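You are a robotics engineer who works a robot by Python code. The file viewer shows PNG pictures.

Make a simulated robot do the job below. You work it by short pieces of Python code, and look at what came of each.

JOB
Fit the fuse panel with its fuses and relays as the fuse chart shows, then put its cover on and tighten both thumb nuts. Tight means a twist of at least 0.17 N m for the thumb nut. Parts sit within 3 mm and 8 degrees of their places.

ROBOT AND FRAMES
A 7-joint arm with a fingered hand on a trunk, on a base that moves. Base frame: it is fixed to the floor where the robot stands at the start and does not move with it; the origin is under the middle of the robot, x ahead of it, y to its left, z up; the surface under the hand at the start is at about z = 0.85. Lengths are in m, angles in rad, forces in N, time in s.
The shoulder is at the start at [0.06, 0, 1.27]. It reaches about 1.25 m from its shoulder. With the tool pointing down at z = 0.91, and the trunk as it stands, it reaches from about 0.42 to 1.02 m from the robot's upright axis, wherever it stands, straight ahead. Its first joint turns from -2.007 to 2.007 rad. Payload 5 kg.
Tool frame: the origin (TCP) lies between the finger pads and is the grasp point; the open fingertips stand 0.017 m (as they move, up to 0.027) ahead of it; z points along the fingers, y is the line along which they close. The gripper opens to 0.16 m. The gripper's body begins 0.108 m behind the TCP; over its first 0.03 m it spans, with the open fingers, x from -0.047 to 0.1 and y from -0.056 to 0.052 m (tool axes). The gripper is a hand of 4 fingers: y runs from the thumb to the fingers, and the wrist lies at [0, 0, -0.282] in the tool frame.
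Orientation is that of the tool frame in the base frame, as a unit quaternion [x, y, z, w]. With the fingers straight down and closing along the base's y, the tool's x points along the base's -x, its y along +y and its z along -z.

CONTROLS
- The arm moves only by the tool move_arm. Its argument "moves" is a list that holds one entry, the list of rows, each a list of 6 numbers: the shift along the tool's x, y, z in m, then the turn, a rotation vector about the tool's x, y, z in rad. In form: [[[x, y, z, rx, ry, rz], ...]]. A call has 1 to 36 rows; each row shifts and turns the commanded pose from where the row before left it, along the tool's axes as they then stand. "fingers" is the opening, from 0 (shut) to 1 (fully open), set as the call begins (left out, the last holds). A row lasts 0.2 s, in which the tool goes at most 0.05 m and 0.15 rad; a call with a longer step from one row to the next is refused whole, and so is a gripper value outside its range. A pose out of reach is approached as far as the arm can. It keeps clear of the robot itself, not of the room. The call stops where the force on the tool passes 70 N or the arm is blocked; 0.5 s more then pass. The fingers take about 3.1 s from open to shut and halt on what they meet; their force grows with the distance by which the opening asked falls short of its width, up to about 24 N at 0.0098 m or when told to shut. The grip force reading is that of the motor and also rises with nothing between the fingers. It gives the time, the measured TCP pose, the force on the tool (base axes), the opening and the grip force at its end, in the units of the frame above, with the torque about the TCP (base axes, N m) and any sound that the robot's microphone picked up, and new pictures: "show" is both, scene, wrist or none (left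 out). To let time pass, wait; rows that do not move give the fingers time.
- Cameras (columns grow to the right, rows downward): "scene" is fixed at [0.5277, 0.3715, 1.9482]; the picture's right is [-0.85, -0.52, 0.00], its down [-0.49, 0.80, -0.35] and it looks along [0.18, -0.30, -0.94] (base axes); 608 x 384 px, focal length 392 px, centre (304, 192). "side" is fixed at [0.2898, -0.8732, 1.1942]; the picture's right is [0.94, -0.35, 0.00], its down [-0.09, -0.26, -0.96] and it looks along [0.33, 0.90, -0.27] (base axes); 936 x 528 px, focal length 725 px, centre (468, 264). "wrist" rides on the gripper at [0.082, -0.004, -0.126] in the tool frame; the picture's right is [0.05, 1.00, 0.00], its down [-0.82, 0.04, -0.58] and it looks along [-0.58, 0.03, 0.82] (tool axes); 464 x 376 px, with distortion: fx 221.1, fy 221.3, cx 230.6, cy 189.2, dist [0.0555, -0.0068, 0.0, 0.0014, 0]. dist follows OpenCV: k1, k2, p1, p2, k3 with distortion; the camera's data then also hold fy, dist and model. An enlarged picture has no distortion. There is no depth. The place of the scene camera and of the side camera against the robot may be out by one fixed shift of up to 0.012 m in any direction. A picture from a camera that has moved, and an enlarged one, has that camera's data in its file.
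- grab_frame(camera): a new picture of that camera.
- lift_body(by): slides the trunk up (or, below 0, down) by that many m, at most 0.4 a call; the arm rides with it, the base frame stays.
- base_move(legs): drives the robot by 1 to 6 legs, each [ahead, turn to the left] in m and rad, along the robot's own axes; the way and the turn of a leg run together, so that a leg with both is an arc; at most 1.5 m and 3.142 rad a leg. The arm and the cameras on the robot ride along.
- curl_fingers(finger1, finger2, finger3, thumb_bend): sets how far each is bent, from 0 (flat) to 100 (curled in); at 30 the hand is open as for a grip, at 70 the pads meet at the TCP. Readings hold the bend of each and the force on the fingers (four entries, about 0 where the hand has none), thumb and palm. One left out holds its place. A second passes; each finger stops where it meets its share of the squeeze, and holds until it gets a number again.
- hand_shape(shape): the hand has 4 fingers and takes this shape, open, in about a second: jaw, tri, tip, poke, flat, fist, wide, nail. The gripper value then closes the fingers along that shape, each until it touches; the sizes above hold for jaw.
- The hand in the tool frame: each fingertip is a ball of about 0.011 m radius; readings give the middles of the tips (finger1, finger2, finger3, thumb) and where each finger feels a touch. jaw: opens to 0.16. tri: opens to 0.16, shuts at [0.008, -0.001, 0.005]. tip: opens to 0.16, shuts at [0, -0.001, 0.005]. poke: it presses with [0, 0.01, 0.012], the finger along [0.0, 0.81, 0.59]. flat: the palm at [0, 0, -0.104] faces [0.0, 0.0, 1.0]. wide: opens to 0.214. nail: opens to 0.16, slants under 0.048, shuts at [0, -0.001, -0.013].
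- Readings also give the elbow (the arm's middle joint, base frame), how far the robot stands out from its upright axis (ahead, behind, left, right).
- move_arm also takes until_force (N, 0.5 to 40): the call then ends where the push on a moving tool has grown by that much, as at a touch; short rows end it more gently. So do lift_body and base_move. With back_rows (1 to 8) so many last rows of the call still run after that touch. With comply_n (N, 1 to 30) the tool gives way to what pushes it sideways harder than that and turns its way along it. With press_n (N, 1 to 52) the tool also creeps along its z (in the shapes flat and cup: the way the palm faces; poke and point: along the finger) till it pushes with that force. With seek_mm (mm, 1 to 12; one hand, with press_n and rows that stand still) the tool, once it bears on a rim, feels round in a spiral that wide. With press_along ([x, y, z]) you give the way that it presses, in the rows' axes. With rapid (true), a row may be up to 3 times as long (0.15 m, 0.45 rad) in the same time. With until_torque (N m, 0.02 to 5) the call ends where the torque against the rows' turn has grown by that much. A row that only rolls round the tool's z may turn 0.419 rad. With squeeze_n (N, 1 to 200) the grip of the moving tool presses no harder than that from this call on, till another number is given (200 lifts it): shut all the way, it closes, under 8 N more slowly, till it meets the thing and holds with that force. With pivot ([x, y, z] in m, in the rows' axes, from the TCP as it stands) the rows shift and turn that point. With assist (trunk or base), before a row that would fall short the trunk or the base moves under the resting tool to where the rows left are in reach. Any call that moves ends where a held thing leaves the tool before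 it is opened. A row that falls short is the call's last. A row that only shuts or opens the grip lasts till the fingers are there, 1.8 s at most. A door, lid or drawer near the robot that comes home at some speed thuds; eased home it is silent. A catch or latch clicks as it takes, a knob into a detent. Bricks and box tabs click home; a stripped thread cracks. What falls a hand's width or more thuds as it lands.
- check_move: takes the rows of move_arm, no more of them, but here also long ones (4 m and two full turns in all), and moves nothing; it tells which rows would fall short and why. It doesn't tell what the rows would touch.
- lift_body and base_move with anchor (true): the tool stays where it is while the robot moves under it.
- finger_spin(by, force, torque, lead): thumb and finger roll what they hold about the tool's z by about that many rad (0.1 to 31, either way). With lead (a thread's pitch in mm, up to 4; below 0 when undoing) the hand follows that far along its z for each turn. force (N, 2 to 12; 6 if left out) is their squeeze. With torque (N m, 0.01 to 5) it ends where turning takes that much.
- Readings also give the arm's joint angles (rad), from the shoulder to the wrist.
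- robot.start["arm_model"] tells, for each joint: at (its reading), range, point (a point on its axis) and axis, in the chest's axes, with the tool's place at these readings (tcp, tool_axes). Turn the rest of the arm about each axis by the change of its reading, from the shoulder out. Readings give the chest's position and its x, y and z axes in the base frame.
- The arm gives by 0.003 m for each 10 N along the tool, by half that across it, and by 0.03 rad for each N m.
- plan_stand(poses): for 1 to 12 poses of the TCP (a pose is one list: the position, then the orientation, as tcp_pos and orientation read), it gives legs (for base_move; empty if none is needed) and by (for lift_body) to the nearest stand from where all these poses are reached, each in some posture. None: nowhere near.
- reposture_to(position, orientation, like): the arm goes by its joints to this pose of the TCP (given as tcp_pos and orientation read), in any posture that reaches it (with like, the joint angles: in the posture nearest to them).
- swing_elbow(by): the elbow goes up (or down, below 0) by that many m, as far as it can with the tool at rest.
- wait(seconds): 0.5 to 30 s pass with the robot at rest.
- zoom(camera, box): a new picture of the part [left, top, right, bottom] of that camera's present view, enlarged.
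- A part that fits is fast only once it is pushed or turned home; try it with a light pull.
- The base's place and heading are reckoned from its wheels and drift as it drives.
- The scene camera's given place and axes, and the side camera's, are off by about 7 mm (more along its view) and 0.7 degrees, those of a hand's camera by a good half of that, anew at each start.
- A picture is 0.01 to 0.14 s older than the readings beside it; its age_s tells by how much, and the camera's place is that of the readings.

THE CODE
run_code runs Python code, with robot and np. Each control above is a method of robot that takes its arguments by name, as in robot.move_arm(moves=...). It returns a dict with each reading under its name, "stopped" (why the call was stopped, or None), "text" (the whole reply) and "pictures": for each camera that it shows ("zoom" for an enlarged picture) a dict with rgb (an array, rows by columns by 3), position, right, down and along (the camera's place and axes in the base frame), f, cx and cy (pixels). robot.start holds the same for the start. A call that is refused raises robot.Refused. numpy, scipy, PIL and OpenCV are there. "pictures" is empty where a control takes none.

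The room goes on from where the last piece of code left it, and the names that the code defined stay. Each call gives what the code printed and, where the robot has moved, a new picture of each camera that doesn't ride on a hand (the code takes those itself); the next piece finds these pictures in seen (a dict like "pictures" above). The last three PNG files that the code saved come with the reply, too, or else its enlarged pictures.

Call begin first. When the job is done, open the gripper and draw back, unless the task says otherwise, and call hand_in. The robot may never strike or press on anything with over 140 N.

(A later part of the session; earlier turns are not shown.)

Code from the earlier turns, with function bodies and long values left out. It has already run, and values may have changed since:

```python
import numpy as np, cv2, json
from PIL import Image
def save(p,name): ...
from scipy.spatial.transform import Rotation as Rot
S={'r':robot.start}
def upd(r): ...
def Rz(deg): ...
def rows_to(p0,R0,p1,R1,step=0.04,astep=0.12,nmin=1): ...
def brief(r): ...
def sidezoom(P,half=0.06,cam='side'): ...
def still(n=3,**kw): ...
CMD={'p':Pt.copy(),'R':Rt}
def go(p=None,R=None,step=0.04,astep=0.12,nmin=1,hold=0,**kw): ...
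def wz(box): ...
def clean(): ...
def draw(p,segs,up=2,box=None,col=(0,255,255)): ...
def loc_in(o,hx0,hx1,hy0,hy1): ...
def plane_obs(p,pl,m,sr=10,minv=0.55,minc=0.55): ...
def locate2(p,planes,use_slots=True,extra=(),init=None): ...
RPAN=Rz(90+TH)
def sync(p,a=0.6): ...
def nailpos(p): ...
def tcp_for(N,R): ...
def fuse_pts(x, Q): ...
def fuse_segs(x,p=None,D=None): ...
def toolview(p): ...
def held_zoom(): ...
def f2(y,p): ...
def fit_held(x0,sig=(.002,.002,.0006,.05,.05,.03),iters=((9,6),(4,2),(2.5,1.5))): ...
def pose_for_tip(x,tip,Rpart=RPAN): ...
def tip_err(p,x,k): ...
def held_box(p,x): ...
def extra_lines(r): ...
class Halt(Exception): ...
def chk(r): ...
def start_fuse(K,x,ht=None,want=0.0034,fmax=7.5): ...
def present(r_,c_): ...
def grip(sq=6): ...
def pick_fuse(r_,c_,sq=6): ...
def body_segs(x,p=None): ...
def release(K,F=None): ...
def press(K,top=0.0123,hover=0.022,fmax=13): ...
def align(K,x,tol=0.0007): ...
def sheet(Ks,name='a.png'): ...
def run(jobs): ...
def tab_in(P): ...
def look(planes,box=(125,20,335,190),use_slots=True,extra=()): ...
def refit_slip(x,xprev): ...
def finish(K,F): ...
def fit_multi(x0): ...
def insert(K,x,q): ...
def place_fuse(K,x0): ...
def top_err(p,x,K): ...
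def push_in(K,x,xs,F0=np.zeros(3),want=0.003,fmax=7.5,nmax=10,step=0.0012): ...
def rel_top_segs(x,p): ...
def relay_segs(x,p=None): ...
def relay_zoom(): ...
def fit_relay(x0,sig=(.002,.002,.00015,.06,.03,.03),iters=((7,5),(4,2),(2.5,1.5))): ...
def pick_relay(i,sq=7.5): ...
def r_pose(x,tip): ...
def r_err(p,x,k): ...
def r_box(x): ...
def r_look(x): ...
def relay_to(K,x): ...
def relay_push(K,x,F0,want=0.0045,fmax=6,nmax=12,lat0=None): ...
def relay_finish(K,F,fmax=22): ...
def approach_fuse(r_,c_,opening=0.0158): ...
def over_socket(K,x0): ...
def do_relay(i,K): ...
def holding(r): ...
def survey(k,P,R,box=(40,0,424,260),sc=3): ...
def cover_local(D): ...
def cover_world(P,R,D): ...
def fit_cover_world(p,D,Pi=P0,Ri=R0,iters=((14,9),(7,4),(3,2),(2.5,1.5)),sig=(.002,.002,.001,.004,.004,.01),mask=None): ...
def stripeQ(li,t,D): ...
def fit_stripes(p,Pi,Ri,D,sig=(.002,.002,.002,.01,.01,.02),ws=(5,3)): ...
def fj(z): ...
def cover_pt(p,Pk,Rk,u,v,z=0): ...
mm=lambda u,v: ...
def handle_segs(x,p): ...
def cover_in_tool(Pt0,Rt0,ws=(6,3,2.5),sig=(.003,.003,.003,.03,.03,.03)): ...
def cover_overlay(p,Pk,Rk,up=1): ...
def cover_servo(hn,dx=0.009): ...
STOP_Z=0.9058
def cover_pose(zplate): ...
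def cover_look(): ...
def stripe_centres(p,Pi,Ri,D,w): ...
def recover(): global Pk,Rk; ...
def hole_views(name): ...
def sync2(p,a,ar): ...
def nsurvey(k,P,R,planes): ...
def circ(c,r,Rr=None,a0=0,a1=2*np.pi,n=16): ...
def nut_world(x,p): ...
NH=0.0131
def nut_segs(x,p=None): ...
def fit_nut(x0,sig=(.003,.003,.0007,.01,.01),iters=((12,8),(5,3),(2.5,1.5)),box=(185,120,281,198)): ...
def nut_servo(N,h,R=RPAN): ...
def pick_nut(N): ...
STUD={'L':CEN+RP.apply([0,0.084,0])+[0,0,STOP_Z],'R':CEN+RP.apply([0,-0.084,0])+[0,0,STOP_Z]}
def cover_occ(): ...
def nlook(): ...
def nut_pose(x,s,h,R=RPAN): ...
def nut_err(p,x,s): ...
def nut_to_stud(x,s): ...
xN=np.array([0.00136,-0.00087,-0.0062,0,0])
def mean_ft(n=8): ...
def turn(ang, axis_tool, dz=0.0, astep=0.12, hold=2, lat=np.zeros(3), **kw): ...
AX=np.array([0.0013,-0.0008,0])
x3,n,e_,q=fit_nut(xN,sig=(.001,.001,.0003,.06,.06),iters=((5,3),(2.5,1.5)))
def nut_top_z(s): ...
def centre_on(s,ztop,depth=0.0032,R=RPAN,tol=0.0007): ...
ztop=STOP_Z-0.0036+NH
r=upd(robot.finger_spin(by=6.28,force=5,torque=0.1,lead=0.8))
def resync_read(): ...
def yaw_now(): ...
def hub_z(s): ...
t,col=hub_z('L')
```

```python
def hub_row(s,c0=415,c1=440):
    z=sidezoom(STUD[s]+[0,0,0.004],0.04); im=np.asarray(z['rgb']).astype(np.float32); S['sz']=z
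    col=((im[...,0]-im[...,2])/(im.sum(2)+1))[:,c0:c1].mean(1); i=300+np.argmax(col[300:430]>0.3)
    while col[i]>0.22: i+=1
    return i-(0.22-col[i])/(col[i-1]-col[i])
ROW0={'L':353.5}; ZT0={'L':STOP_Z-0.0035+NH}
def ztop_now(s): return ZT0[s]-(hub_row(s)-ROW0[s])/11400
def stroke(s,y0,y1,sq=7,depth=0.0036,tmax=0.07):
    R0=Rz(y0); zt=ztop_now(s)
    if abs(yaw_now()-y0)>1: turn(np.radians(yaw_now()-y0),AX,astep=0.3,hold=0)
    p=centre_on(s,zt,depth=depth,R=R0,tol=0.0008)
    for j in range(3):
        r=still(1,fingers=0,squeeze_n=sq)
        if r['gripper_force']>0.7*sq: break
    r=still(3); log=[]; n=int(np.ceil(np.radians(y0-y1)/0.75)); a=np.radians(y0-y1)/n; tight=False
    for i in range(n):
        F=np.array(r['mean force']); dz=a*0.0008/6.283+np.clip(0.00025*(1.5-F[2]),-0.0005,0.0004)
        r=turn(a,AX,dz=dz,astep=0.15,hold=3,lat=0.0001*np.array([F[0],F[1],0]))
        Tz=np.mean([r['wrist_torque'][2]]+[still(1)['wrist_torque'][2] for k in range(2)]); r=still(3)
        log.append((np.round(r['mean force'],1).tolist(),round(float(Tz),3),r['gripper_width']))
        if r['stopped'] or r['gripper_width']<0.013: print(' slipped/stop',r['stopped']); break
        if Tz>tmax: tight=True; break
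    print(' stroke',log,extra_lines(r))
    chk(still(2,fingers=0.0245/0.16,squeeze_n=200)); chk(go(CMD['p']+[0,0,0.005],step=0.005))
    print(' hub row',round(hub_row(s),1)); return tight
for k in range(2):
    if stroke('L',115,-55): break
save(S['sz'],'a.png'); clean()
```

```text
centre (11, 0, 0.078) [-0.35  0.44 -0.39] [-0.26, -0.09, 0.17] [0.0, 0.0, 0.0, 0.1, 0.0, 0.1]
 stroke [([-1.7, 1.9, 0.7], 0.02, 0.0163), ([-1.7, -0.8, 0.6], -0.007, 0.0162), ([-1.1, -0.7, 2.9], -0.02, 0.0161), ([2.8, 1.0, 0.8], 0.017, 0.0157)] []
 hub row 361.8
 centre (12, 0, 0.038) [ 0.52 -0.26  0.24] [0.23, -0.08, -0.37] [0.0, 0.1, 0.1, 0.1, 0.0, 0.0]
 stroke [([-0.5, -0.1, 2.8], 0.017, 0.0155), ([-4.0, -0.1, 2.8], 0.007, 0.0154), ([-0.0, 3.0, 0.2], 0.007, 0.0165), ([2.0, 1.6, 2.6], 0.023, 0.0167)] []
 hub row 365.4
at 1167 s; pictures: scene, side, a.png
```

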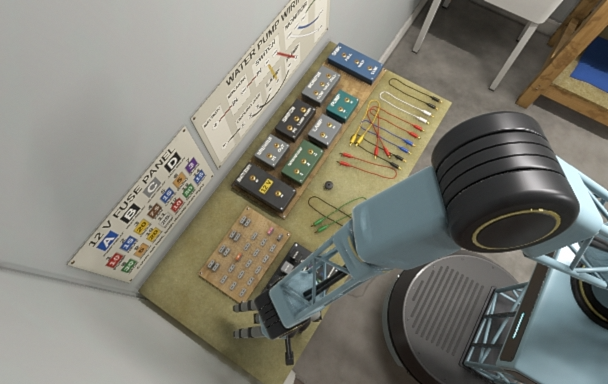

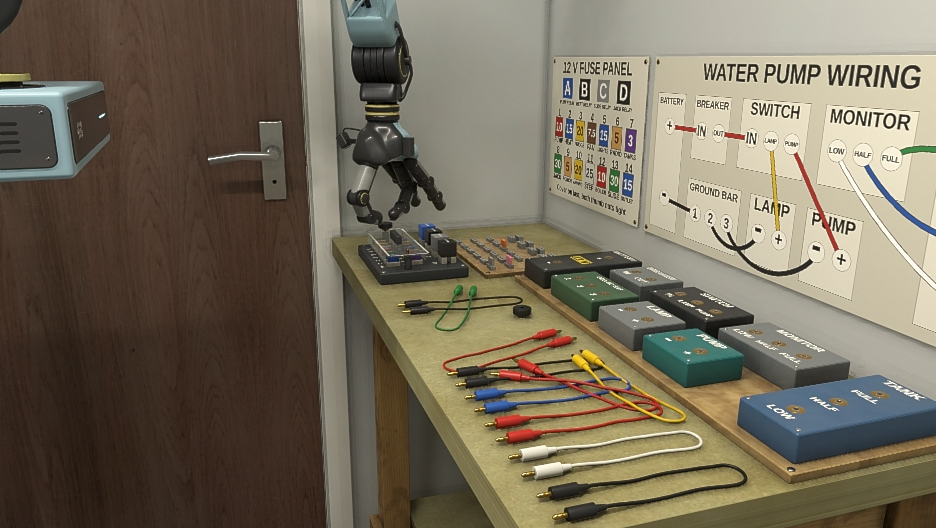

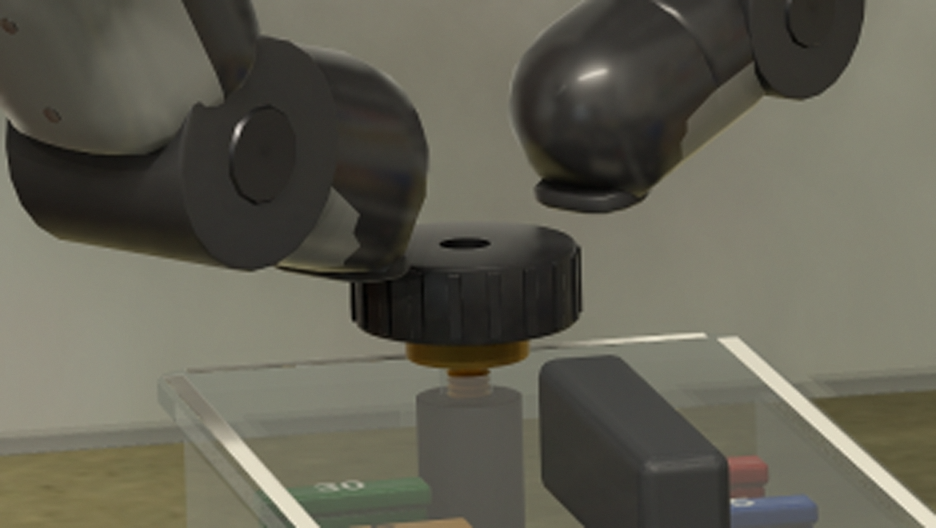

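```python
for k in range(3):
    t=stroke('L',115,-55); print(k,t,S['r']['t'])
    if t: break
save(S['sz'],'a.png') if False else Image.fromarray(np.asarray(S['sz']['rgb']).astype(np.uint8)).save('a.png')
```

```text
centre (11, 0, 0.078) [-0.25  0.34 -0.09] [0.19, 0.01, 0.1] [0.1, 0.1, 0.1, 0.0, 0.0, 0.1]
 stroke [([-2.4, 1.5, 0.0], 0.023, 0.0162), ([0.2, -0.2, 0.9], -0.013, 0.0167), ([-2.0, 2.7, 0.2], 0.01, 0.0166), ([0.1, 3.4, 0.3], 0.007, 0.0165)] []
 hub row 368.3
0 False 1187.9
 centre (11, 0, 0.074) [-0.49  0.31 -0.11] [-0.14, 0.19, -0.27] [0.0, 0.0, 0.0, 0.0, 0.0, 0.0]
 stroke [([-1.3, 0.4, 0.8], 0.01, 0.0158), ([2.5, 0.9, 2.8], 0.017, 0.0164), ([0.9, -0.8, 0.7], 0.01, 0.0164), ([2.7, -0.2, 2.6], 0.007, 0.0164)] []
 hub row 371.5
1 False 1208.8
 centre (11, 0, 0.062) [-0.19  0.42 -0.66] [-0.08, 0.08, -0.09] [0.1, 0.0, 0.0, 0.0, 0.0, 0.0]
 stroke [([-2.5, 1.7, 0.2], 0.003, 0.0157), ([-2.3, -2.1, 2.4], 0.02, 0.0162), ([0.3, -1.3, 0.8], -0.023, 0.0161), ([-0.9, 2.9, 1.4], -0.017, 0.0158)] []
 hub row 374.5
2 False 1230.2
at 1230 s; pictures: scene, side, a.png
```

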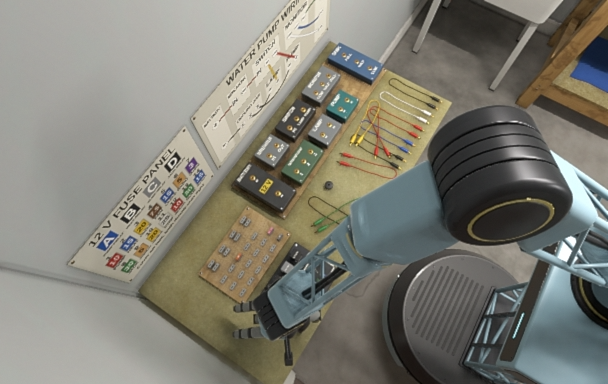

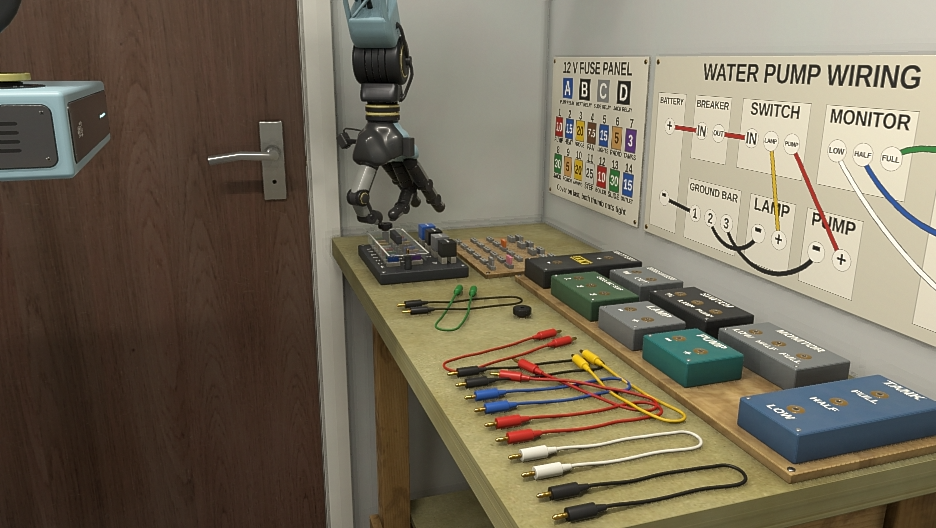

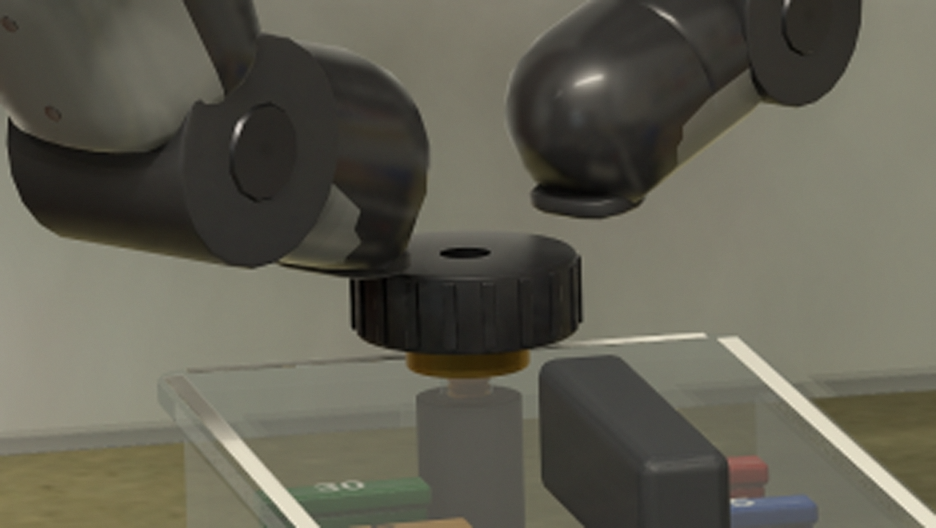

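```python
for k in range(3):
    t=stroke('L',115,-55); print(k,t,S['r']['t'])
    if t: break
Image.fromarray(np.asarray(S['sz']['rgb']).astype(np.uint8)).save('a.png')
```

```text
centre (11, 0, 0.094) [-0.71  0.48 -0.78] [0.2, 0.0, -0.34] [0.1, 0.0, 0.0, 0.0, 0.1, 0.0]
 stroke [([1.2, 3.8, -0.1], 0.027, 0.0154), ([0.4, -0.7, 3.5], 0.023, 0.0148), ([1.1, 2.6, 1.4], -0.003, 0.0148), ([2.9, 0.2, 0.4], 0.003, 0.0147)] []
 hub row 377.6
0 False 1251.3
 centre (11, 0, 0.076) [ 0.05 -0.3   0.64] [-0.1, -0.24, 0.03] [0.1, 0.0, 0.0, 0.0, 0.0, 0.1]
 stroke [([-0.8, 2.3, 3.6], 0.023, 0.0167), ([-3.4, 0.1, 1.2], 0.003, 0.0163), ([0.7, 2.9, 0.8], 0.017, 0.0162), ([1.5, 2.2, 2.6], 0.053, 0.0166)] []
 hub row 380.2
1 False 1271.8
 centre (11, 0, 0.083) [ 0.54 -0.05 -0.02] [0.03, 0.69, -0.2] [0.0, 0.0, 0.1, 0.0, 0.0, 0.0]
 stroke [([-0.4, -1.1, 0.4], 0.097, 0.0155)] []
 hub row 380.7
2 True 1283.5
at 1284 s; pictures: scene, side, a.png
```

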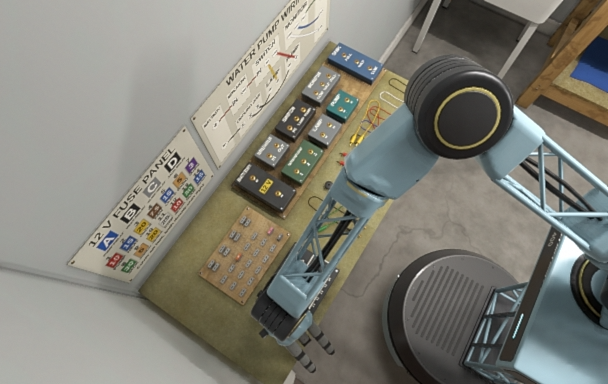

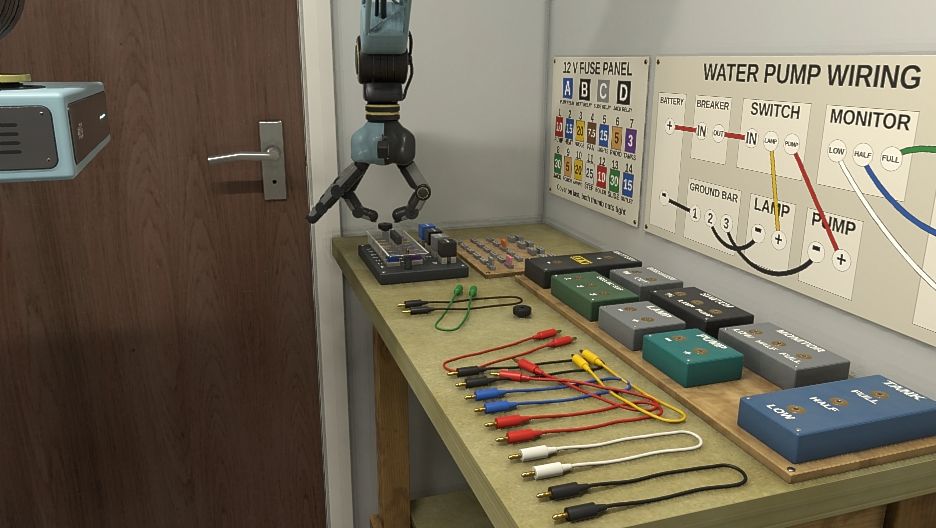

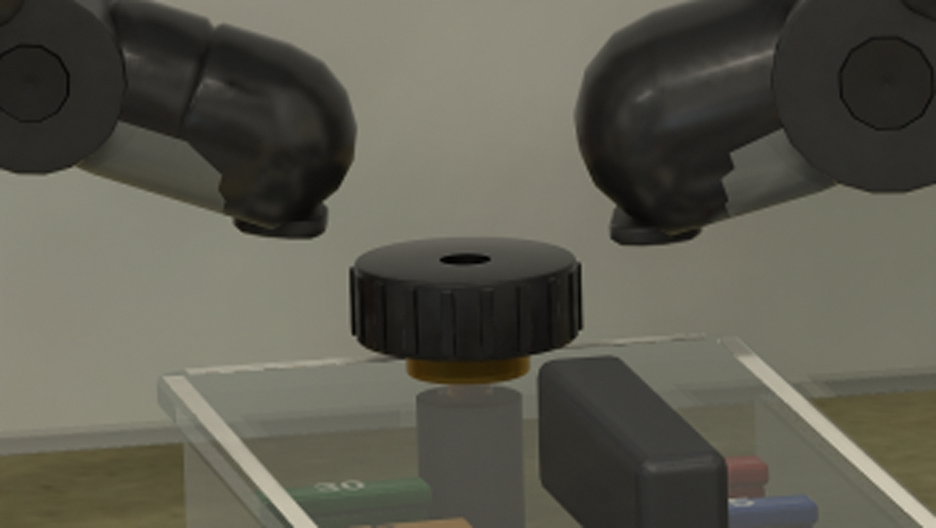

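```python
def tight_grip(s,y0,sq,depth=0.0040):
    R0=Rz(y0); zt=ztop_now(s)
    if abs(yaw_now()-y0)>1: turn(np.radians(yaw_now()-y0),AX,astep=0.3,hold=0)
    p=centre_on(s,zt,depth=depth,R=R0,tol=0.0007)
    F0,T0=mean_ft(16); print(' free',F0.round(2),T0.round(3))
    for j in range(3):
        r=still(1,fingers=0,squeeze_n=7)
        if r['gripper_force']>0.7*7: break
    r=still(3); print(' g7',r['mean force'],r['gripper_width'],r['finger forces'],r['fingertips'])
    r=still(4,fingers=0,squeeze_n=sq); print(' g',r['gripper_force'],r['mean force'],r['gripper_width'],r['finger forces'],r['fingertips'])
    return F0,T0
def tstep(a,T0,n=8,Fz=2.0):
    r=still(3); F=np.array(r['mean force'])
    r=turn(a,AX,dz=np.clip(0.00025*(Fz-F[2]),-0.0004,0.0004),astep=0.05,hold=3,lat=0.0001*np.array([F[0],F[1],0]))
    F,T=mean_ft(n); print(' yaw',round(yaw_now(),1),'F',F.round(1),'T',(T-T0).round(3),'w',r['gripper_width'],r['finger forces'],r['stopped'],extra_lines(r))
    return (T-T0)[2],r
F0,T0=tight_grip('L',110,14)
z0=sidezoom(STUD['L']+[0,0,0.004],0.04)
for i in range(3):
    Tz,r=tstep(0.08,T0)
    if Tz>0.2 or r['gripper_width']<0.012: break
z1=sidezoom(STUD['L']+[0,0,0.004],0.04)
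Image.fromarray(np.vstack([np.asarray(z0['rgb']),np.asarray(z1['rgb'])]).astype(np.uint8)).save('a.png')
```

```text
centre (13, 0, 0.057) [0.37 0.34 0.97] [0.26, 0.51, 0.12] [0.1, 0.1, 0.1, 0.0, 0.1, 0.0]
 centre (13, 0, 0.049) [-0.27  0.27  0.21] [0.11, 0.14, -0.05] [0.0, 0.0, 0.0, 0.1, 0.0, 0.0]
 free [ 0.11 -0.14 -0.17] [ 0.    -0.002 -0.003]
 g7 [-0.29, -0.21, 0.78] 0.016 [0.0, 5.9, 0.0, 0.1, 5.4, 0.1] [[0.0303, 0.097, 0.0041], [0.0, 0.0177, -0.0127], [-0.0301, 0.0956, 0.004], [0.0001, -0.0219, -0.0139]]
 g 14.1 [-0.32, -0.17, 0.64] 0.0152 [0.1, 11.9, 0.0, 0.0, 11.6, 0.0] [[0.0299, 0.0957, 0.0054], [-0.0001, 0.0183, -0.0111], [-0.03, 0.0939, 0.0043], [0.0001, -0.0219, -0.0139]]
 yaw 105.4 F [-1.4  1.9  2.4] T [-0.016 -0.003  0.104] w 0.0152 [0.0, 12.7, 0.0, 0.1, 11.9, 0.1] None []
 yaw 100.8 F [-0.5  0.1  0.8] T [-0.    -0.014  0.117] w 0.0148 [0.0, 12.1, 0.1, 0.1, 11.3, 0.0] None []
 yaw 96.2 F [2.2 1.4 0.9] T [-0.005 -0.039  0.129] w 0.0147 [0.0, 11.0, 0.0, 0.0, 13.4, 0.0] None []
at 1308 s; pictures: scene, side, a.png
```

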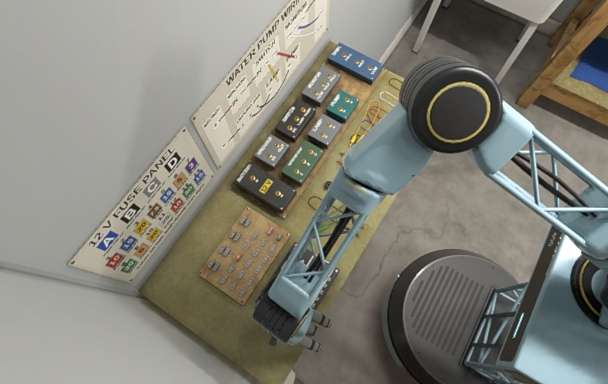

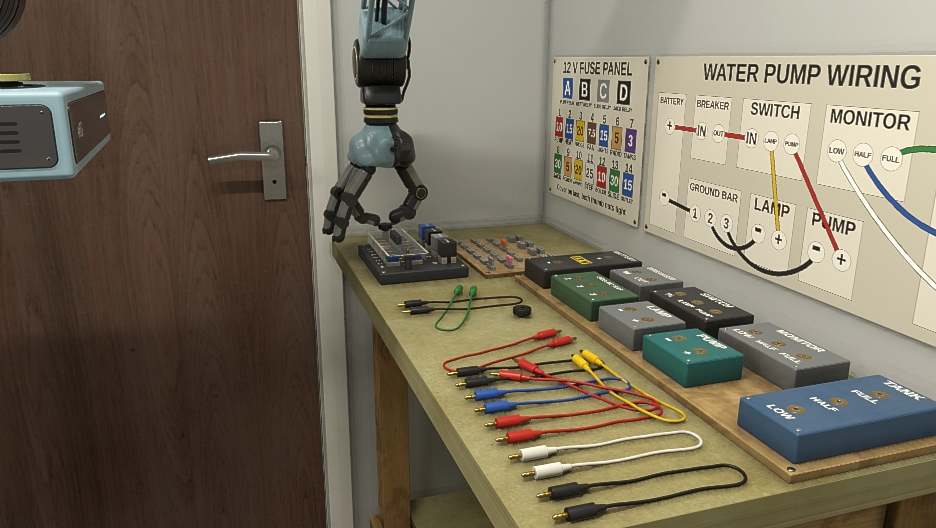

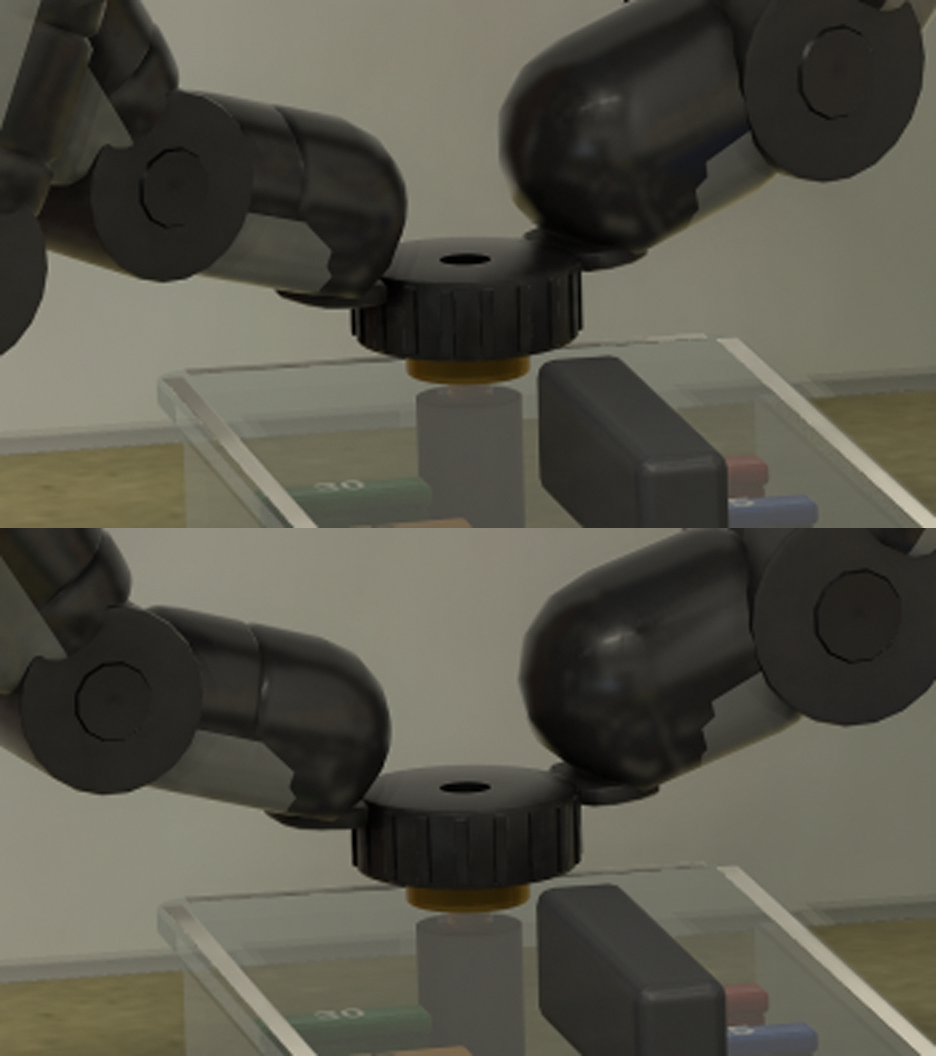

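```python
ims=[]
for i in range(7):
    Tz,r=tstep(0.09,T0); print('   ',r['fingertips'][1],r['fingertips'][3])
    ims.append(np.asarray(sidezoom(STUD['L']+[0,0,0.004],0.04)['rgb'])[200:400,250:700])
    if Tz>0.215 or r['gripper_width']<0.012: break
Image.fromarray(np.vstack(ims).astype(np.uint8)).save('a.png')
```

```text
yaw 91.1 F [3.  1.6 3.2] T [-0.025 -0.032  0.157] w 0.0147 [0.1, 11.4, 0.0, 0.1, 14.4, 0.0] None []
    [-0.0001, 0.0183, -0.0111] [0.0008, -0.0213, -0.0121]
 yaw 85.9 F [2.7 2.7 3.8] T [-0.031 -0.037  0.163] w 0.0147 [0.1, 11.7, 0.0, 0.1, 14.2, 0.0] None []
    [-0.0001, 0.0183, -0.0111] [0.0008, -0.0213, -0.0121]
 yaw 80.8 F [ 0.1 -0.2  3.3] T [-0.022 -0.019  0.154] w 0.0147 [0.1, 12.6, 0.0, 0.0, 12.6, 0.0] None []
    [-0.0001, 0.0183, -0.0111] [0.0008, -0.0213, -0.0121]
 yaw 75.6 F [-0.1 -0.4  3.4] T [-0.012  0.006  0.168] w 0.0143 [0.0, 13.1, 0.0, 0.0, 12.8, 0.0] None []
    [-0.0001, 0.0183, -0.0111] [0.0008, -0.0213, -0.0121]
 yaw 70.5 F [ 0.2 -0.7  0.6] T [-0.005 -0.012  0.157] w 0.0142 [0.0, 12.2, 0.0, 0.1, 12.7, 0.0] None []
    [-0.0001, 0.0183, -0.0111] [0.0008, -0.0213, -0.0121]
 yaw 65.3 F [-1.1  1.1  2.8] T [0.009 0.031 0.147] w 0.0153 [0.0, 14.0, 0.0, 0.0, 12.8, 0.1] None []
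    [-0.0001, 0.0183, -0.0111] [0.0001, -0.0223, -0.014]
 yaw 60.2 F [-4.7  0.8  0.7] T [0.019 0.052 0.094] w 0.0153 [0.0, 14.5, 0.0, 0.0, 10.0, 0.0] None []
    [0.0003, 0.0188, -0.0108] [0.0001, -0.0218, -0.0136]
at 1338 s; pictures: scene, side, a.png
```

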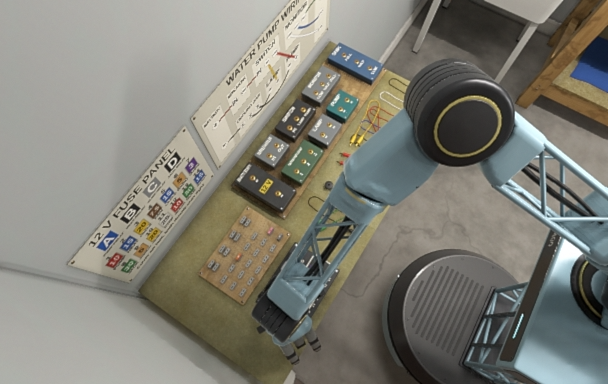

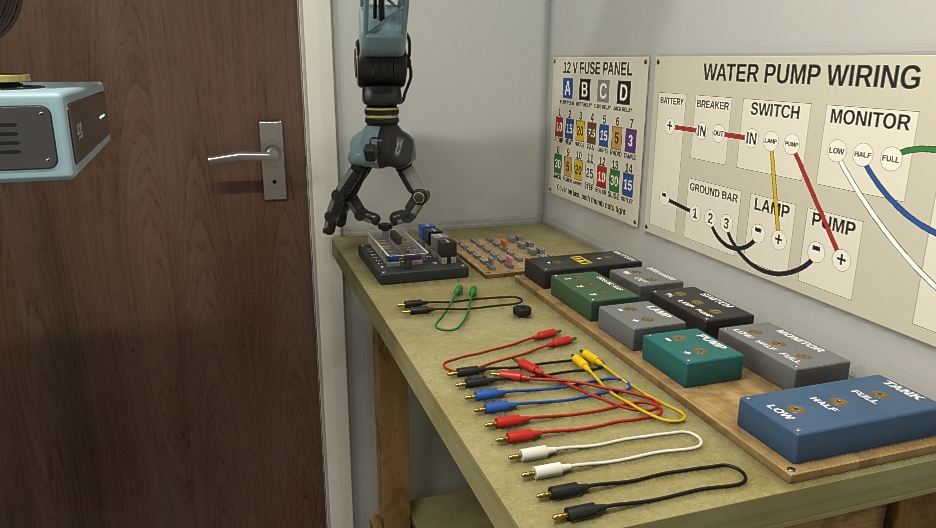

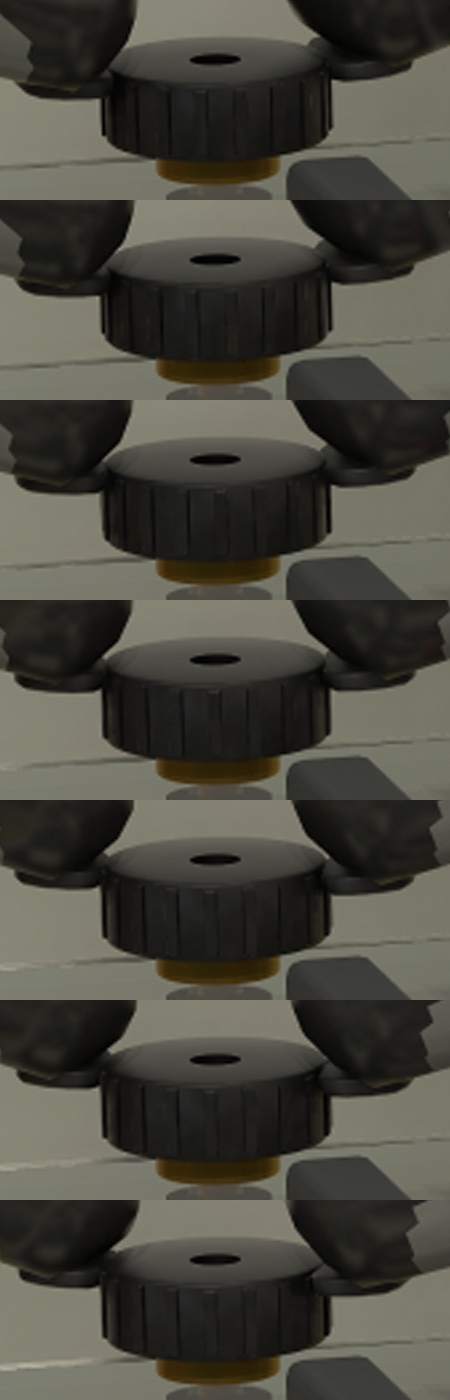

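```python
chk(still(2,fingers=0.0245/0.16,squeeze_n=200)); chk(go(CMD['p']+[0,0,0.005],step=0.005))
print(hub_row('L'))
F0,T0=tight_grip('L',110,14,depth=0.0042)
r=go(CMD['p']+[0,0,-0.0005],hold=2)
r=still(4,fingers=0,squeeze_n=22); print(' g',r['gripper_force'],r['mean force'],r['gripper_width'],r['finger forces'],r['fingertips'])
def nutcrop(s): return np.asarray(sidezoom(STUD[s]+[0,0,0.004],0.04)['rgb'])[200:400,250:700]
ims=[nutcrop('L')]
for i in range(3):
    Tz,r=tstep(0.09,T0,Fz=3); print('   ',r['fingertips'][1],r['fingertips'][3])
    ims.append(nutcrop('L'))
    if Tz>0.215 or r['gripper_width']<0.011: break
Image.fromarray(np.vstack(ims).astype(np.uint8)).save('a.png')
```

```text
381.23747158050537
 centre (13, 0, 0.111) [ 0.39  0.38 -0.35] [0.17, -0.24, 0.02] [0.1, 0.0, 0.1, 0.0, 0.0, 0.0]
 free [-0.21  0.01  0.27] [ 0.003  0.005 -0.004]
 g7 [-2.35, -0.74, 1.26] 0.0159 [0.1, 7.0, 0.0, 0.0, 4.7, 0.0] [[0.0305, 0.0962, 0.0042], [-0.0004, 0.0181, -0.0107], [-0.0301, 0.1079, 0.0006], [0.0001, -0.0226, -0.0142]]
 g 13.9 [-1.81, -0.68, 1.28] 0.0152 [0.0, 13.1, 0.1, 0.0, 11.8, 0.0] [[0.0296, 0.0951, 0.004], [-0.0006, 0.0193, -0.0118], [-0.0298, 0.106, -0.0007], [0.0006, -0.0214, -0.0148]]
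 g 22.0 [-1.09, -0.61, 2.87] 0.0151 [0.1, 19.0, 0.0, 0.0, 18.1, 0.1] [[0.0296, 0.0951, 0.004], [-0.0006, 0.0193, -0.0118], [-0.0298, 0.106, -0.0007], [-0.0006, -0.021, -0.0137]]
 yaw 104.8 F [-0.6 -1.3  2.4] T [-0.009 -0.051  0.157] w 0.0152 [0.0, 19.1, 0.1, 0.1, 18.0, 0.0] None []
    [-0.0006, 0.0193, -0.0118] [-0.0006, -0.021, -0.0137]
 yaw 99.7 F [1.8 0.8 2.8] T [-0.001 -0.066  0.193] w 0.0144 [0.0, 18.8, 0.1, 0.0, 20.4, 0.0] None []
    [0.0, 0.0181, -0.0113] [-0.0008, -0.022, -0.0133]
 yaw 94.5 F [2.2 1.5 3.4] T [-0.011 -0.071  0.211] w 0.0144 [0.0, 18.6, 0.1, 0.0, 20.8, 0.0] None []
    [0.0, 0.0181, -0.0113] [-0.0008, -0.022, -0.0133]
at 1366 s; pictures: scene, side, a.png
```

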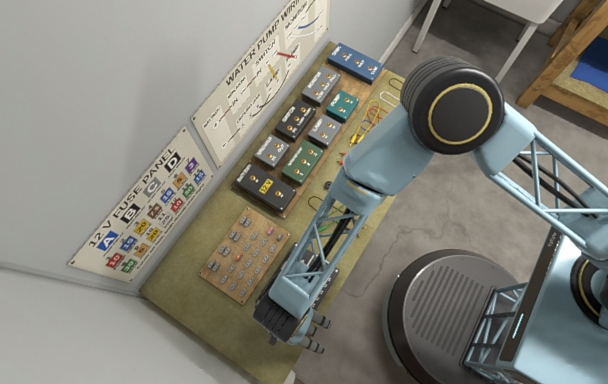

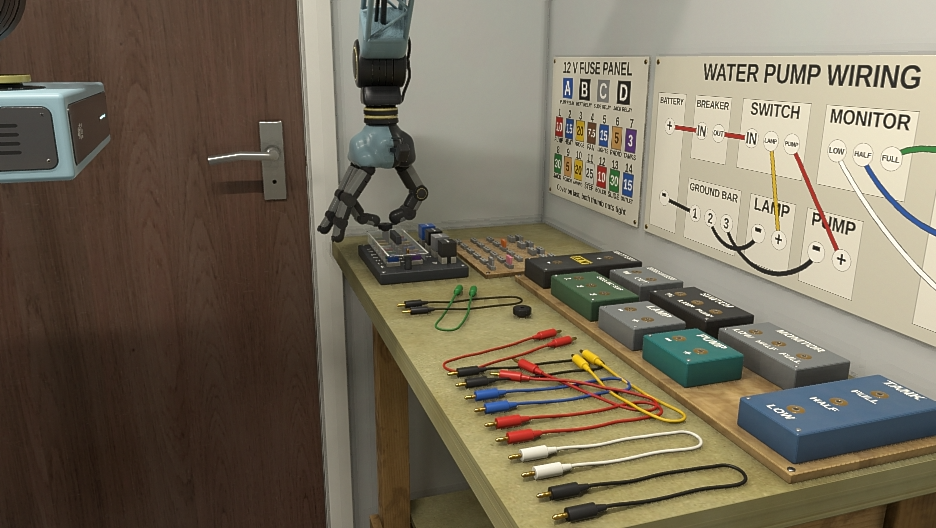

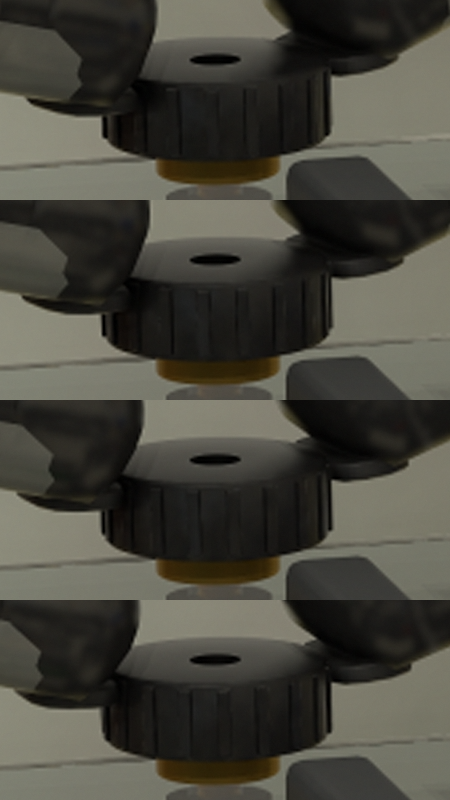

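```python
ims=[nutcrop('L')]
for i in range(2):
    Tz,r=tstep(0.08,T0,Fz=3,n=12); ims.append(nutcrop('L'))
    if Tz>0.225 or r['gripper_width']<0.011: break
chk(still(2,fingers=0.0245/0.16,squeeze_n=200)); chk(go(CMD['p']+[0,0,0.006],step=0.006))
ims.append(nutcrop('L')); print(hub_row('L'))
Image.fromarray(np.vstack(ims).astype(np.uint8)).save('a.png')
```

```text
yaw 89.9 F [3.4 0.2 3.5] T [-0.011 -0.069  0.225] w 0.0143 [0.0, 18.5, 0.1, 0.1, 21.5, 0.1] None []
381.3989607691765
at 1374 s; pictures: scene, side, a.png
```

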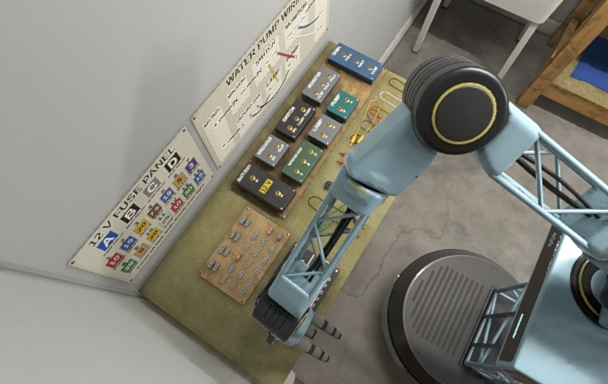

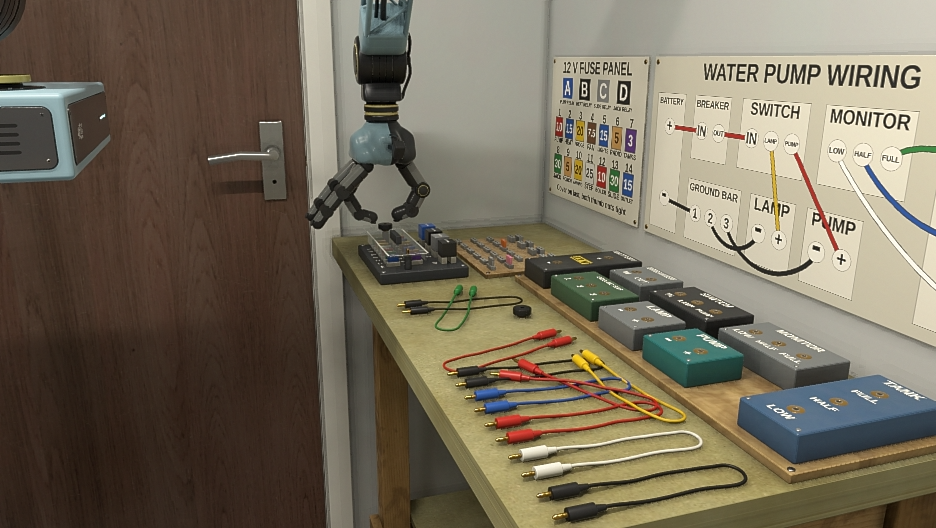

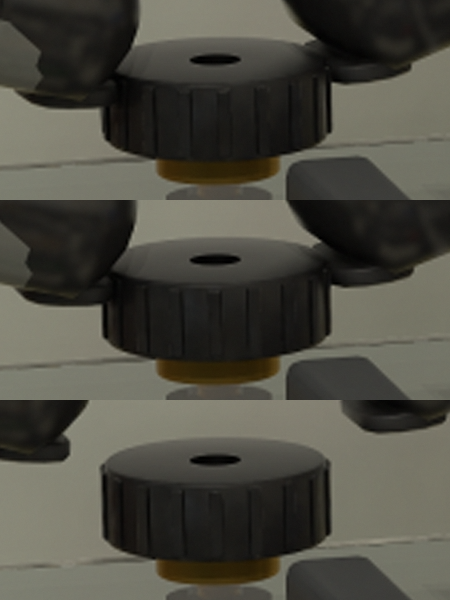

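```python
chk(go(np.r_[CMD['p'][:2],0.97],step=0.02))
NR=np.array([0.6865,-0.012,0.8654])
r=chk(go(np.r_[tcp_for(NR,RPAN)[:2],0.97],RPAN,step=0.03,fingers=0.025/0.16))
r=chk(go(tcp_for(NR+[0,0,0.045],RPAN),RPAN,step=0.015,hold=3,show='wrist')); brief(r)
Image.fromarray(np.asarray(r['pictures']['wrist']['rgb']).astype(np.uint8)).resize((928,752)).save('a.png')
```

```text
t 1379.8 pos [0.6881, -0.0119, 0.905] q [-0.696, 0.718, 0.003, 0.003] F [0.1, 0.3, 0.0] T [0.0, -0.03, 0.0] w 0.0244 gf 0.0 ff [0.0, 0.0, 0.0, 0.0, 0.0, 0.0] stop None
at 1380 s; pictures: scene, side, a.png
```

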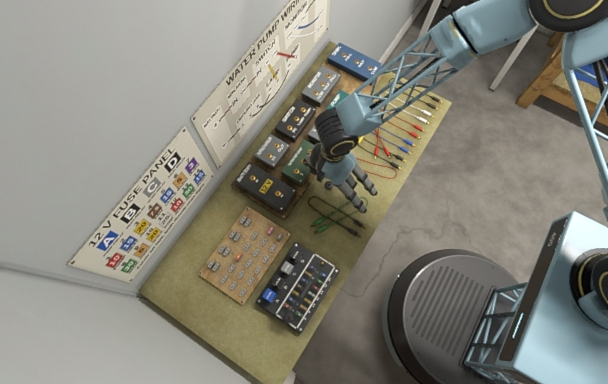

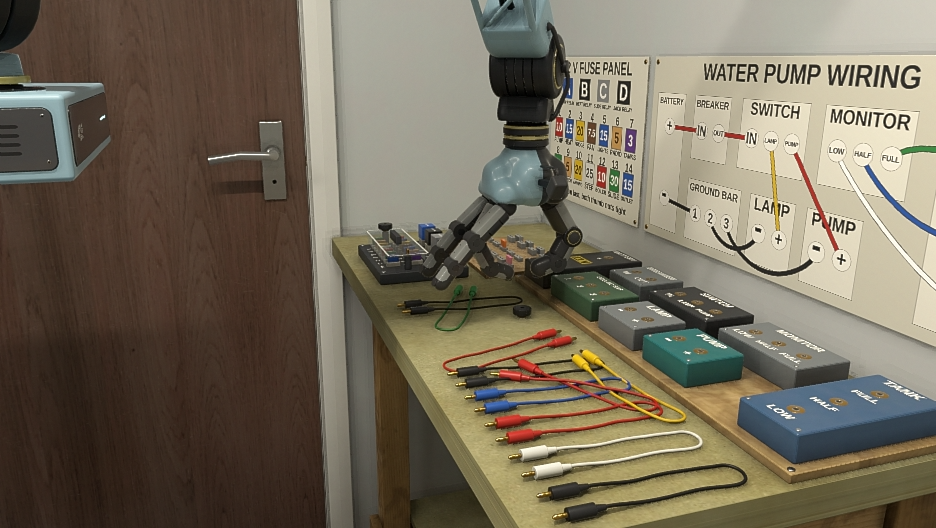

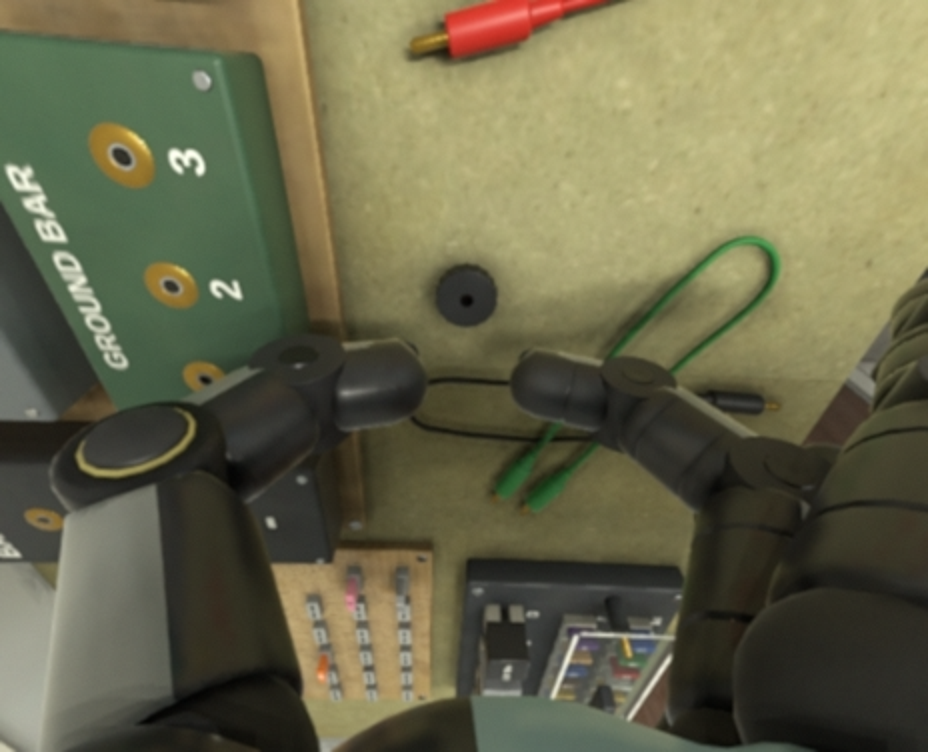

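```python
w=r['pictures']['wrist']; print({k:(v if k!='rgb' else None) for k,v in w.items()})
def wray(w,u,v):
    K=np.array([[w['f'],0,w['cx']],[0,w.get('fy',w['f']),w['cy']],[0,0,1]]); d=np.array(w.get('dist',[0,0,0,0,0]),float)
    x,y=cv2.undistortPoints(np.array([[[u,v]]],float),K,d)[0,0]
    D=x*np.array(w['right'])+y*np.array(w['down'])+np.array(w['along']); return np.array(w['position']),D/np.linalg.norm(D)
def onz(w,u,v,z):
    C,D=wray(w,u,v); return C+D*(z-C[2])/D[2]
for nm,(u,v),z in [('nut',(466,299),0.8654),('green loop tip',(775,255),0.853),('green loop a',(740,240),0.853),('green mid',(650,315),0.853),('green mid2',(700,350),0.853),('black',(470,381),0.853),('board edge',(320,150),0.852),('board edge',(345,340),0.852),('red plug',(412,46),0.855),('red plug2',(560,8),0.855)]:
    print(nm,onz(w,(u+.5)/2-.5,(v+.5)/2-.5,z).round(4))
zs=sidezoom([0.72,-0.012,0.885],0.11); Image.fromarray(np.asarray(zs['rgb']).astype(np.uint8)).save('a.png')
r2=chk(go(CMD['p']+[0,-0.04,0.02],step=0.015,hold=3,show='wrist')); w2=r2['pictures']['wrist']
Image.fromarray(np.asarray(w2['rgb']).astype(np.uint8)).resize((928,752)).save('b.png')
```

```text
{'position': array([ 0.6885, -0.0925,  1.0297]), 'right': array([-0.9998, -0.0182, -0.0021]), 'down': array([-0.016 ,  0.8123,  0.583 ]), 'along': array([-0.0088,  0.5829, -0.8124]), 'f': 221.1, 'cx': 230.6, 'cy': 189.2, 'fy': 221.3, 'dist': array([ 0.0555, -0.0068,  0.    ,  0.0014,  0.    ]), 'model': 'radial', 'age_s': 0.019, 'rgb': None}
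nut [ 0.6857 -0.0144  0.8654]
green loop tip [ 0.5629 -0.029   0.853 ]
green loop a [ 0.5787 -0.0349  0.853 ]
green mid [ 0.6043 -0.002   0.853 ]
green mid2 [0.5769 0.0157 0.853 ]
black [0.6825 0.0355 0.853 ]
board edge [ 0.7389 -0.0643  0.852 ]
board edge [0.7411 0.0139 0.852 ]
red plug [ 0.7044 -0.0938  0.855 ]
red plug2 [ 0.66   -0.1031  0.855 ]
at 1381 s; pictures: scene, side, a.png, b.png
```

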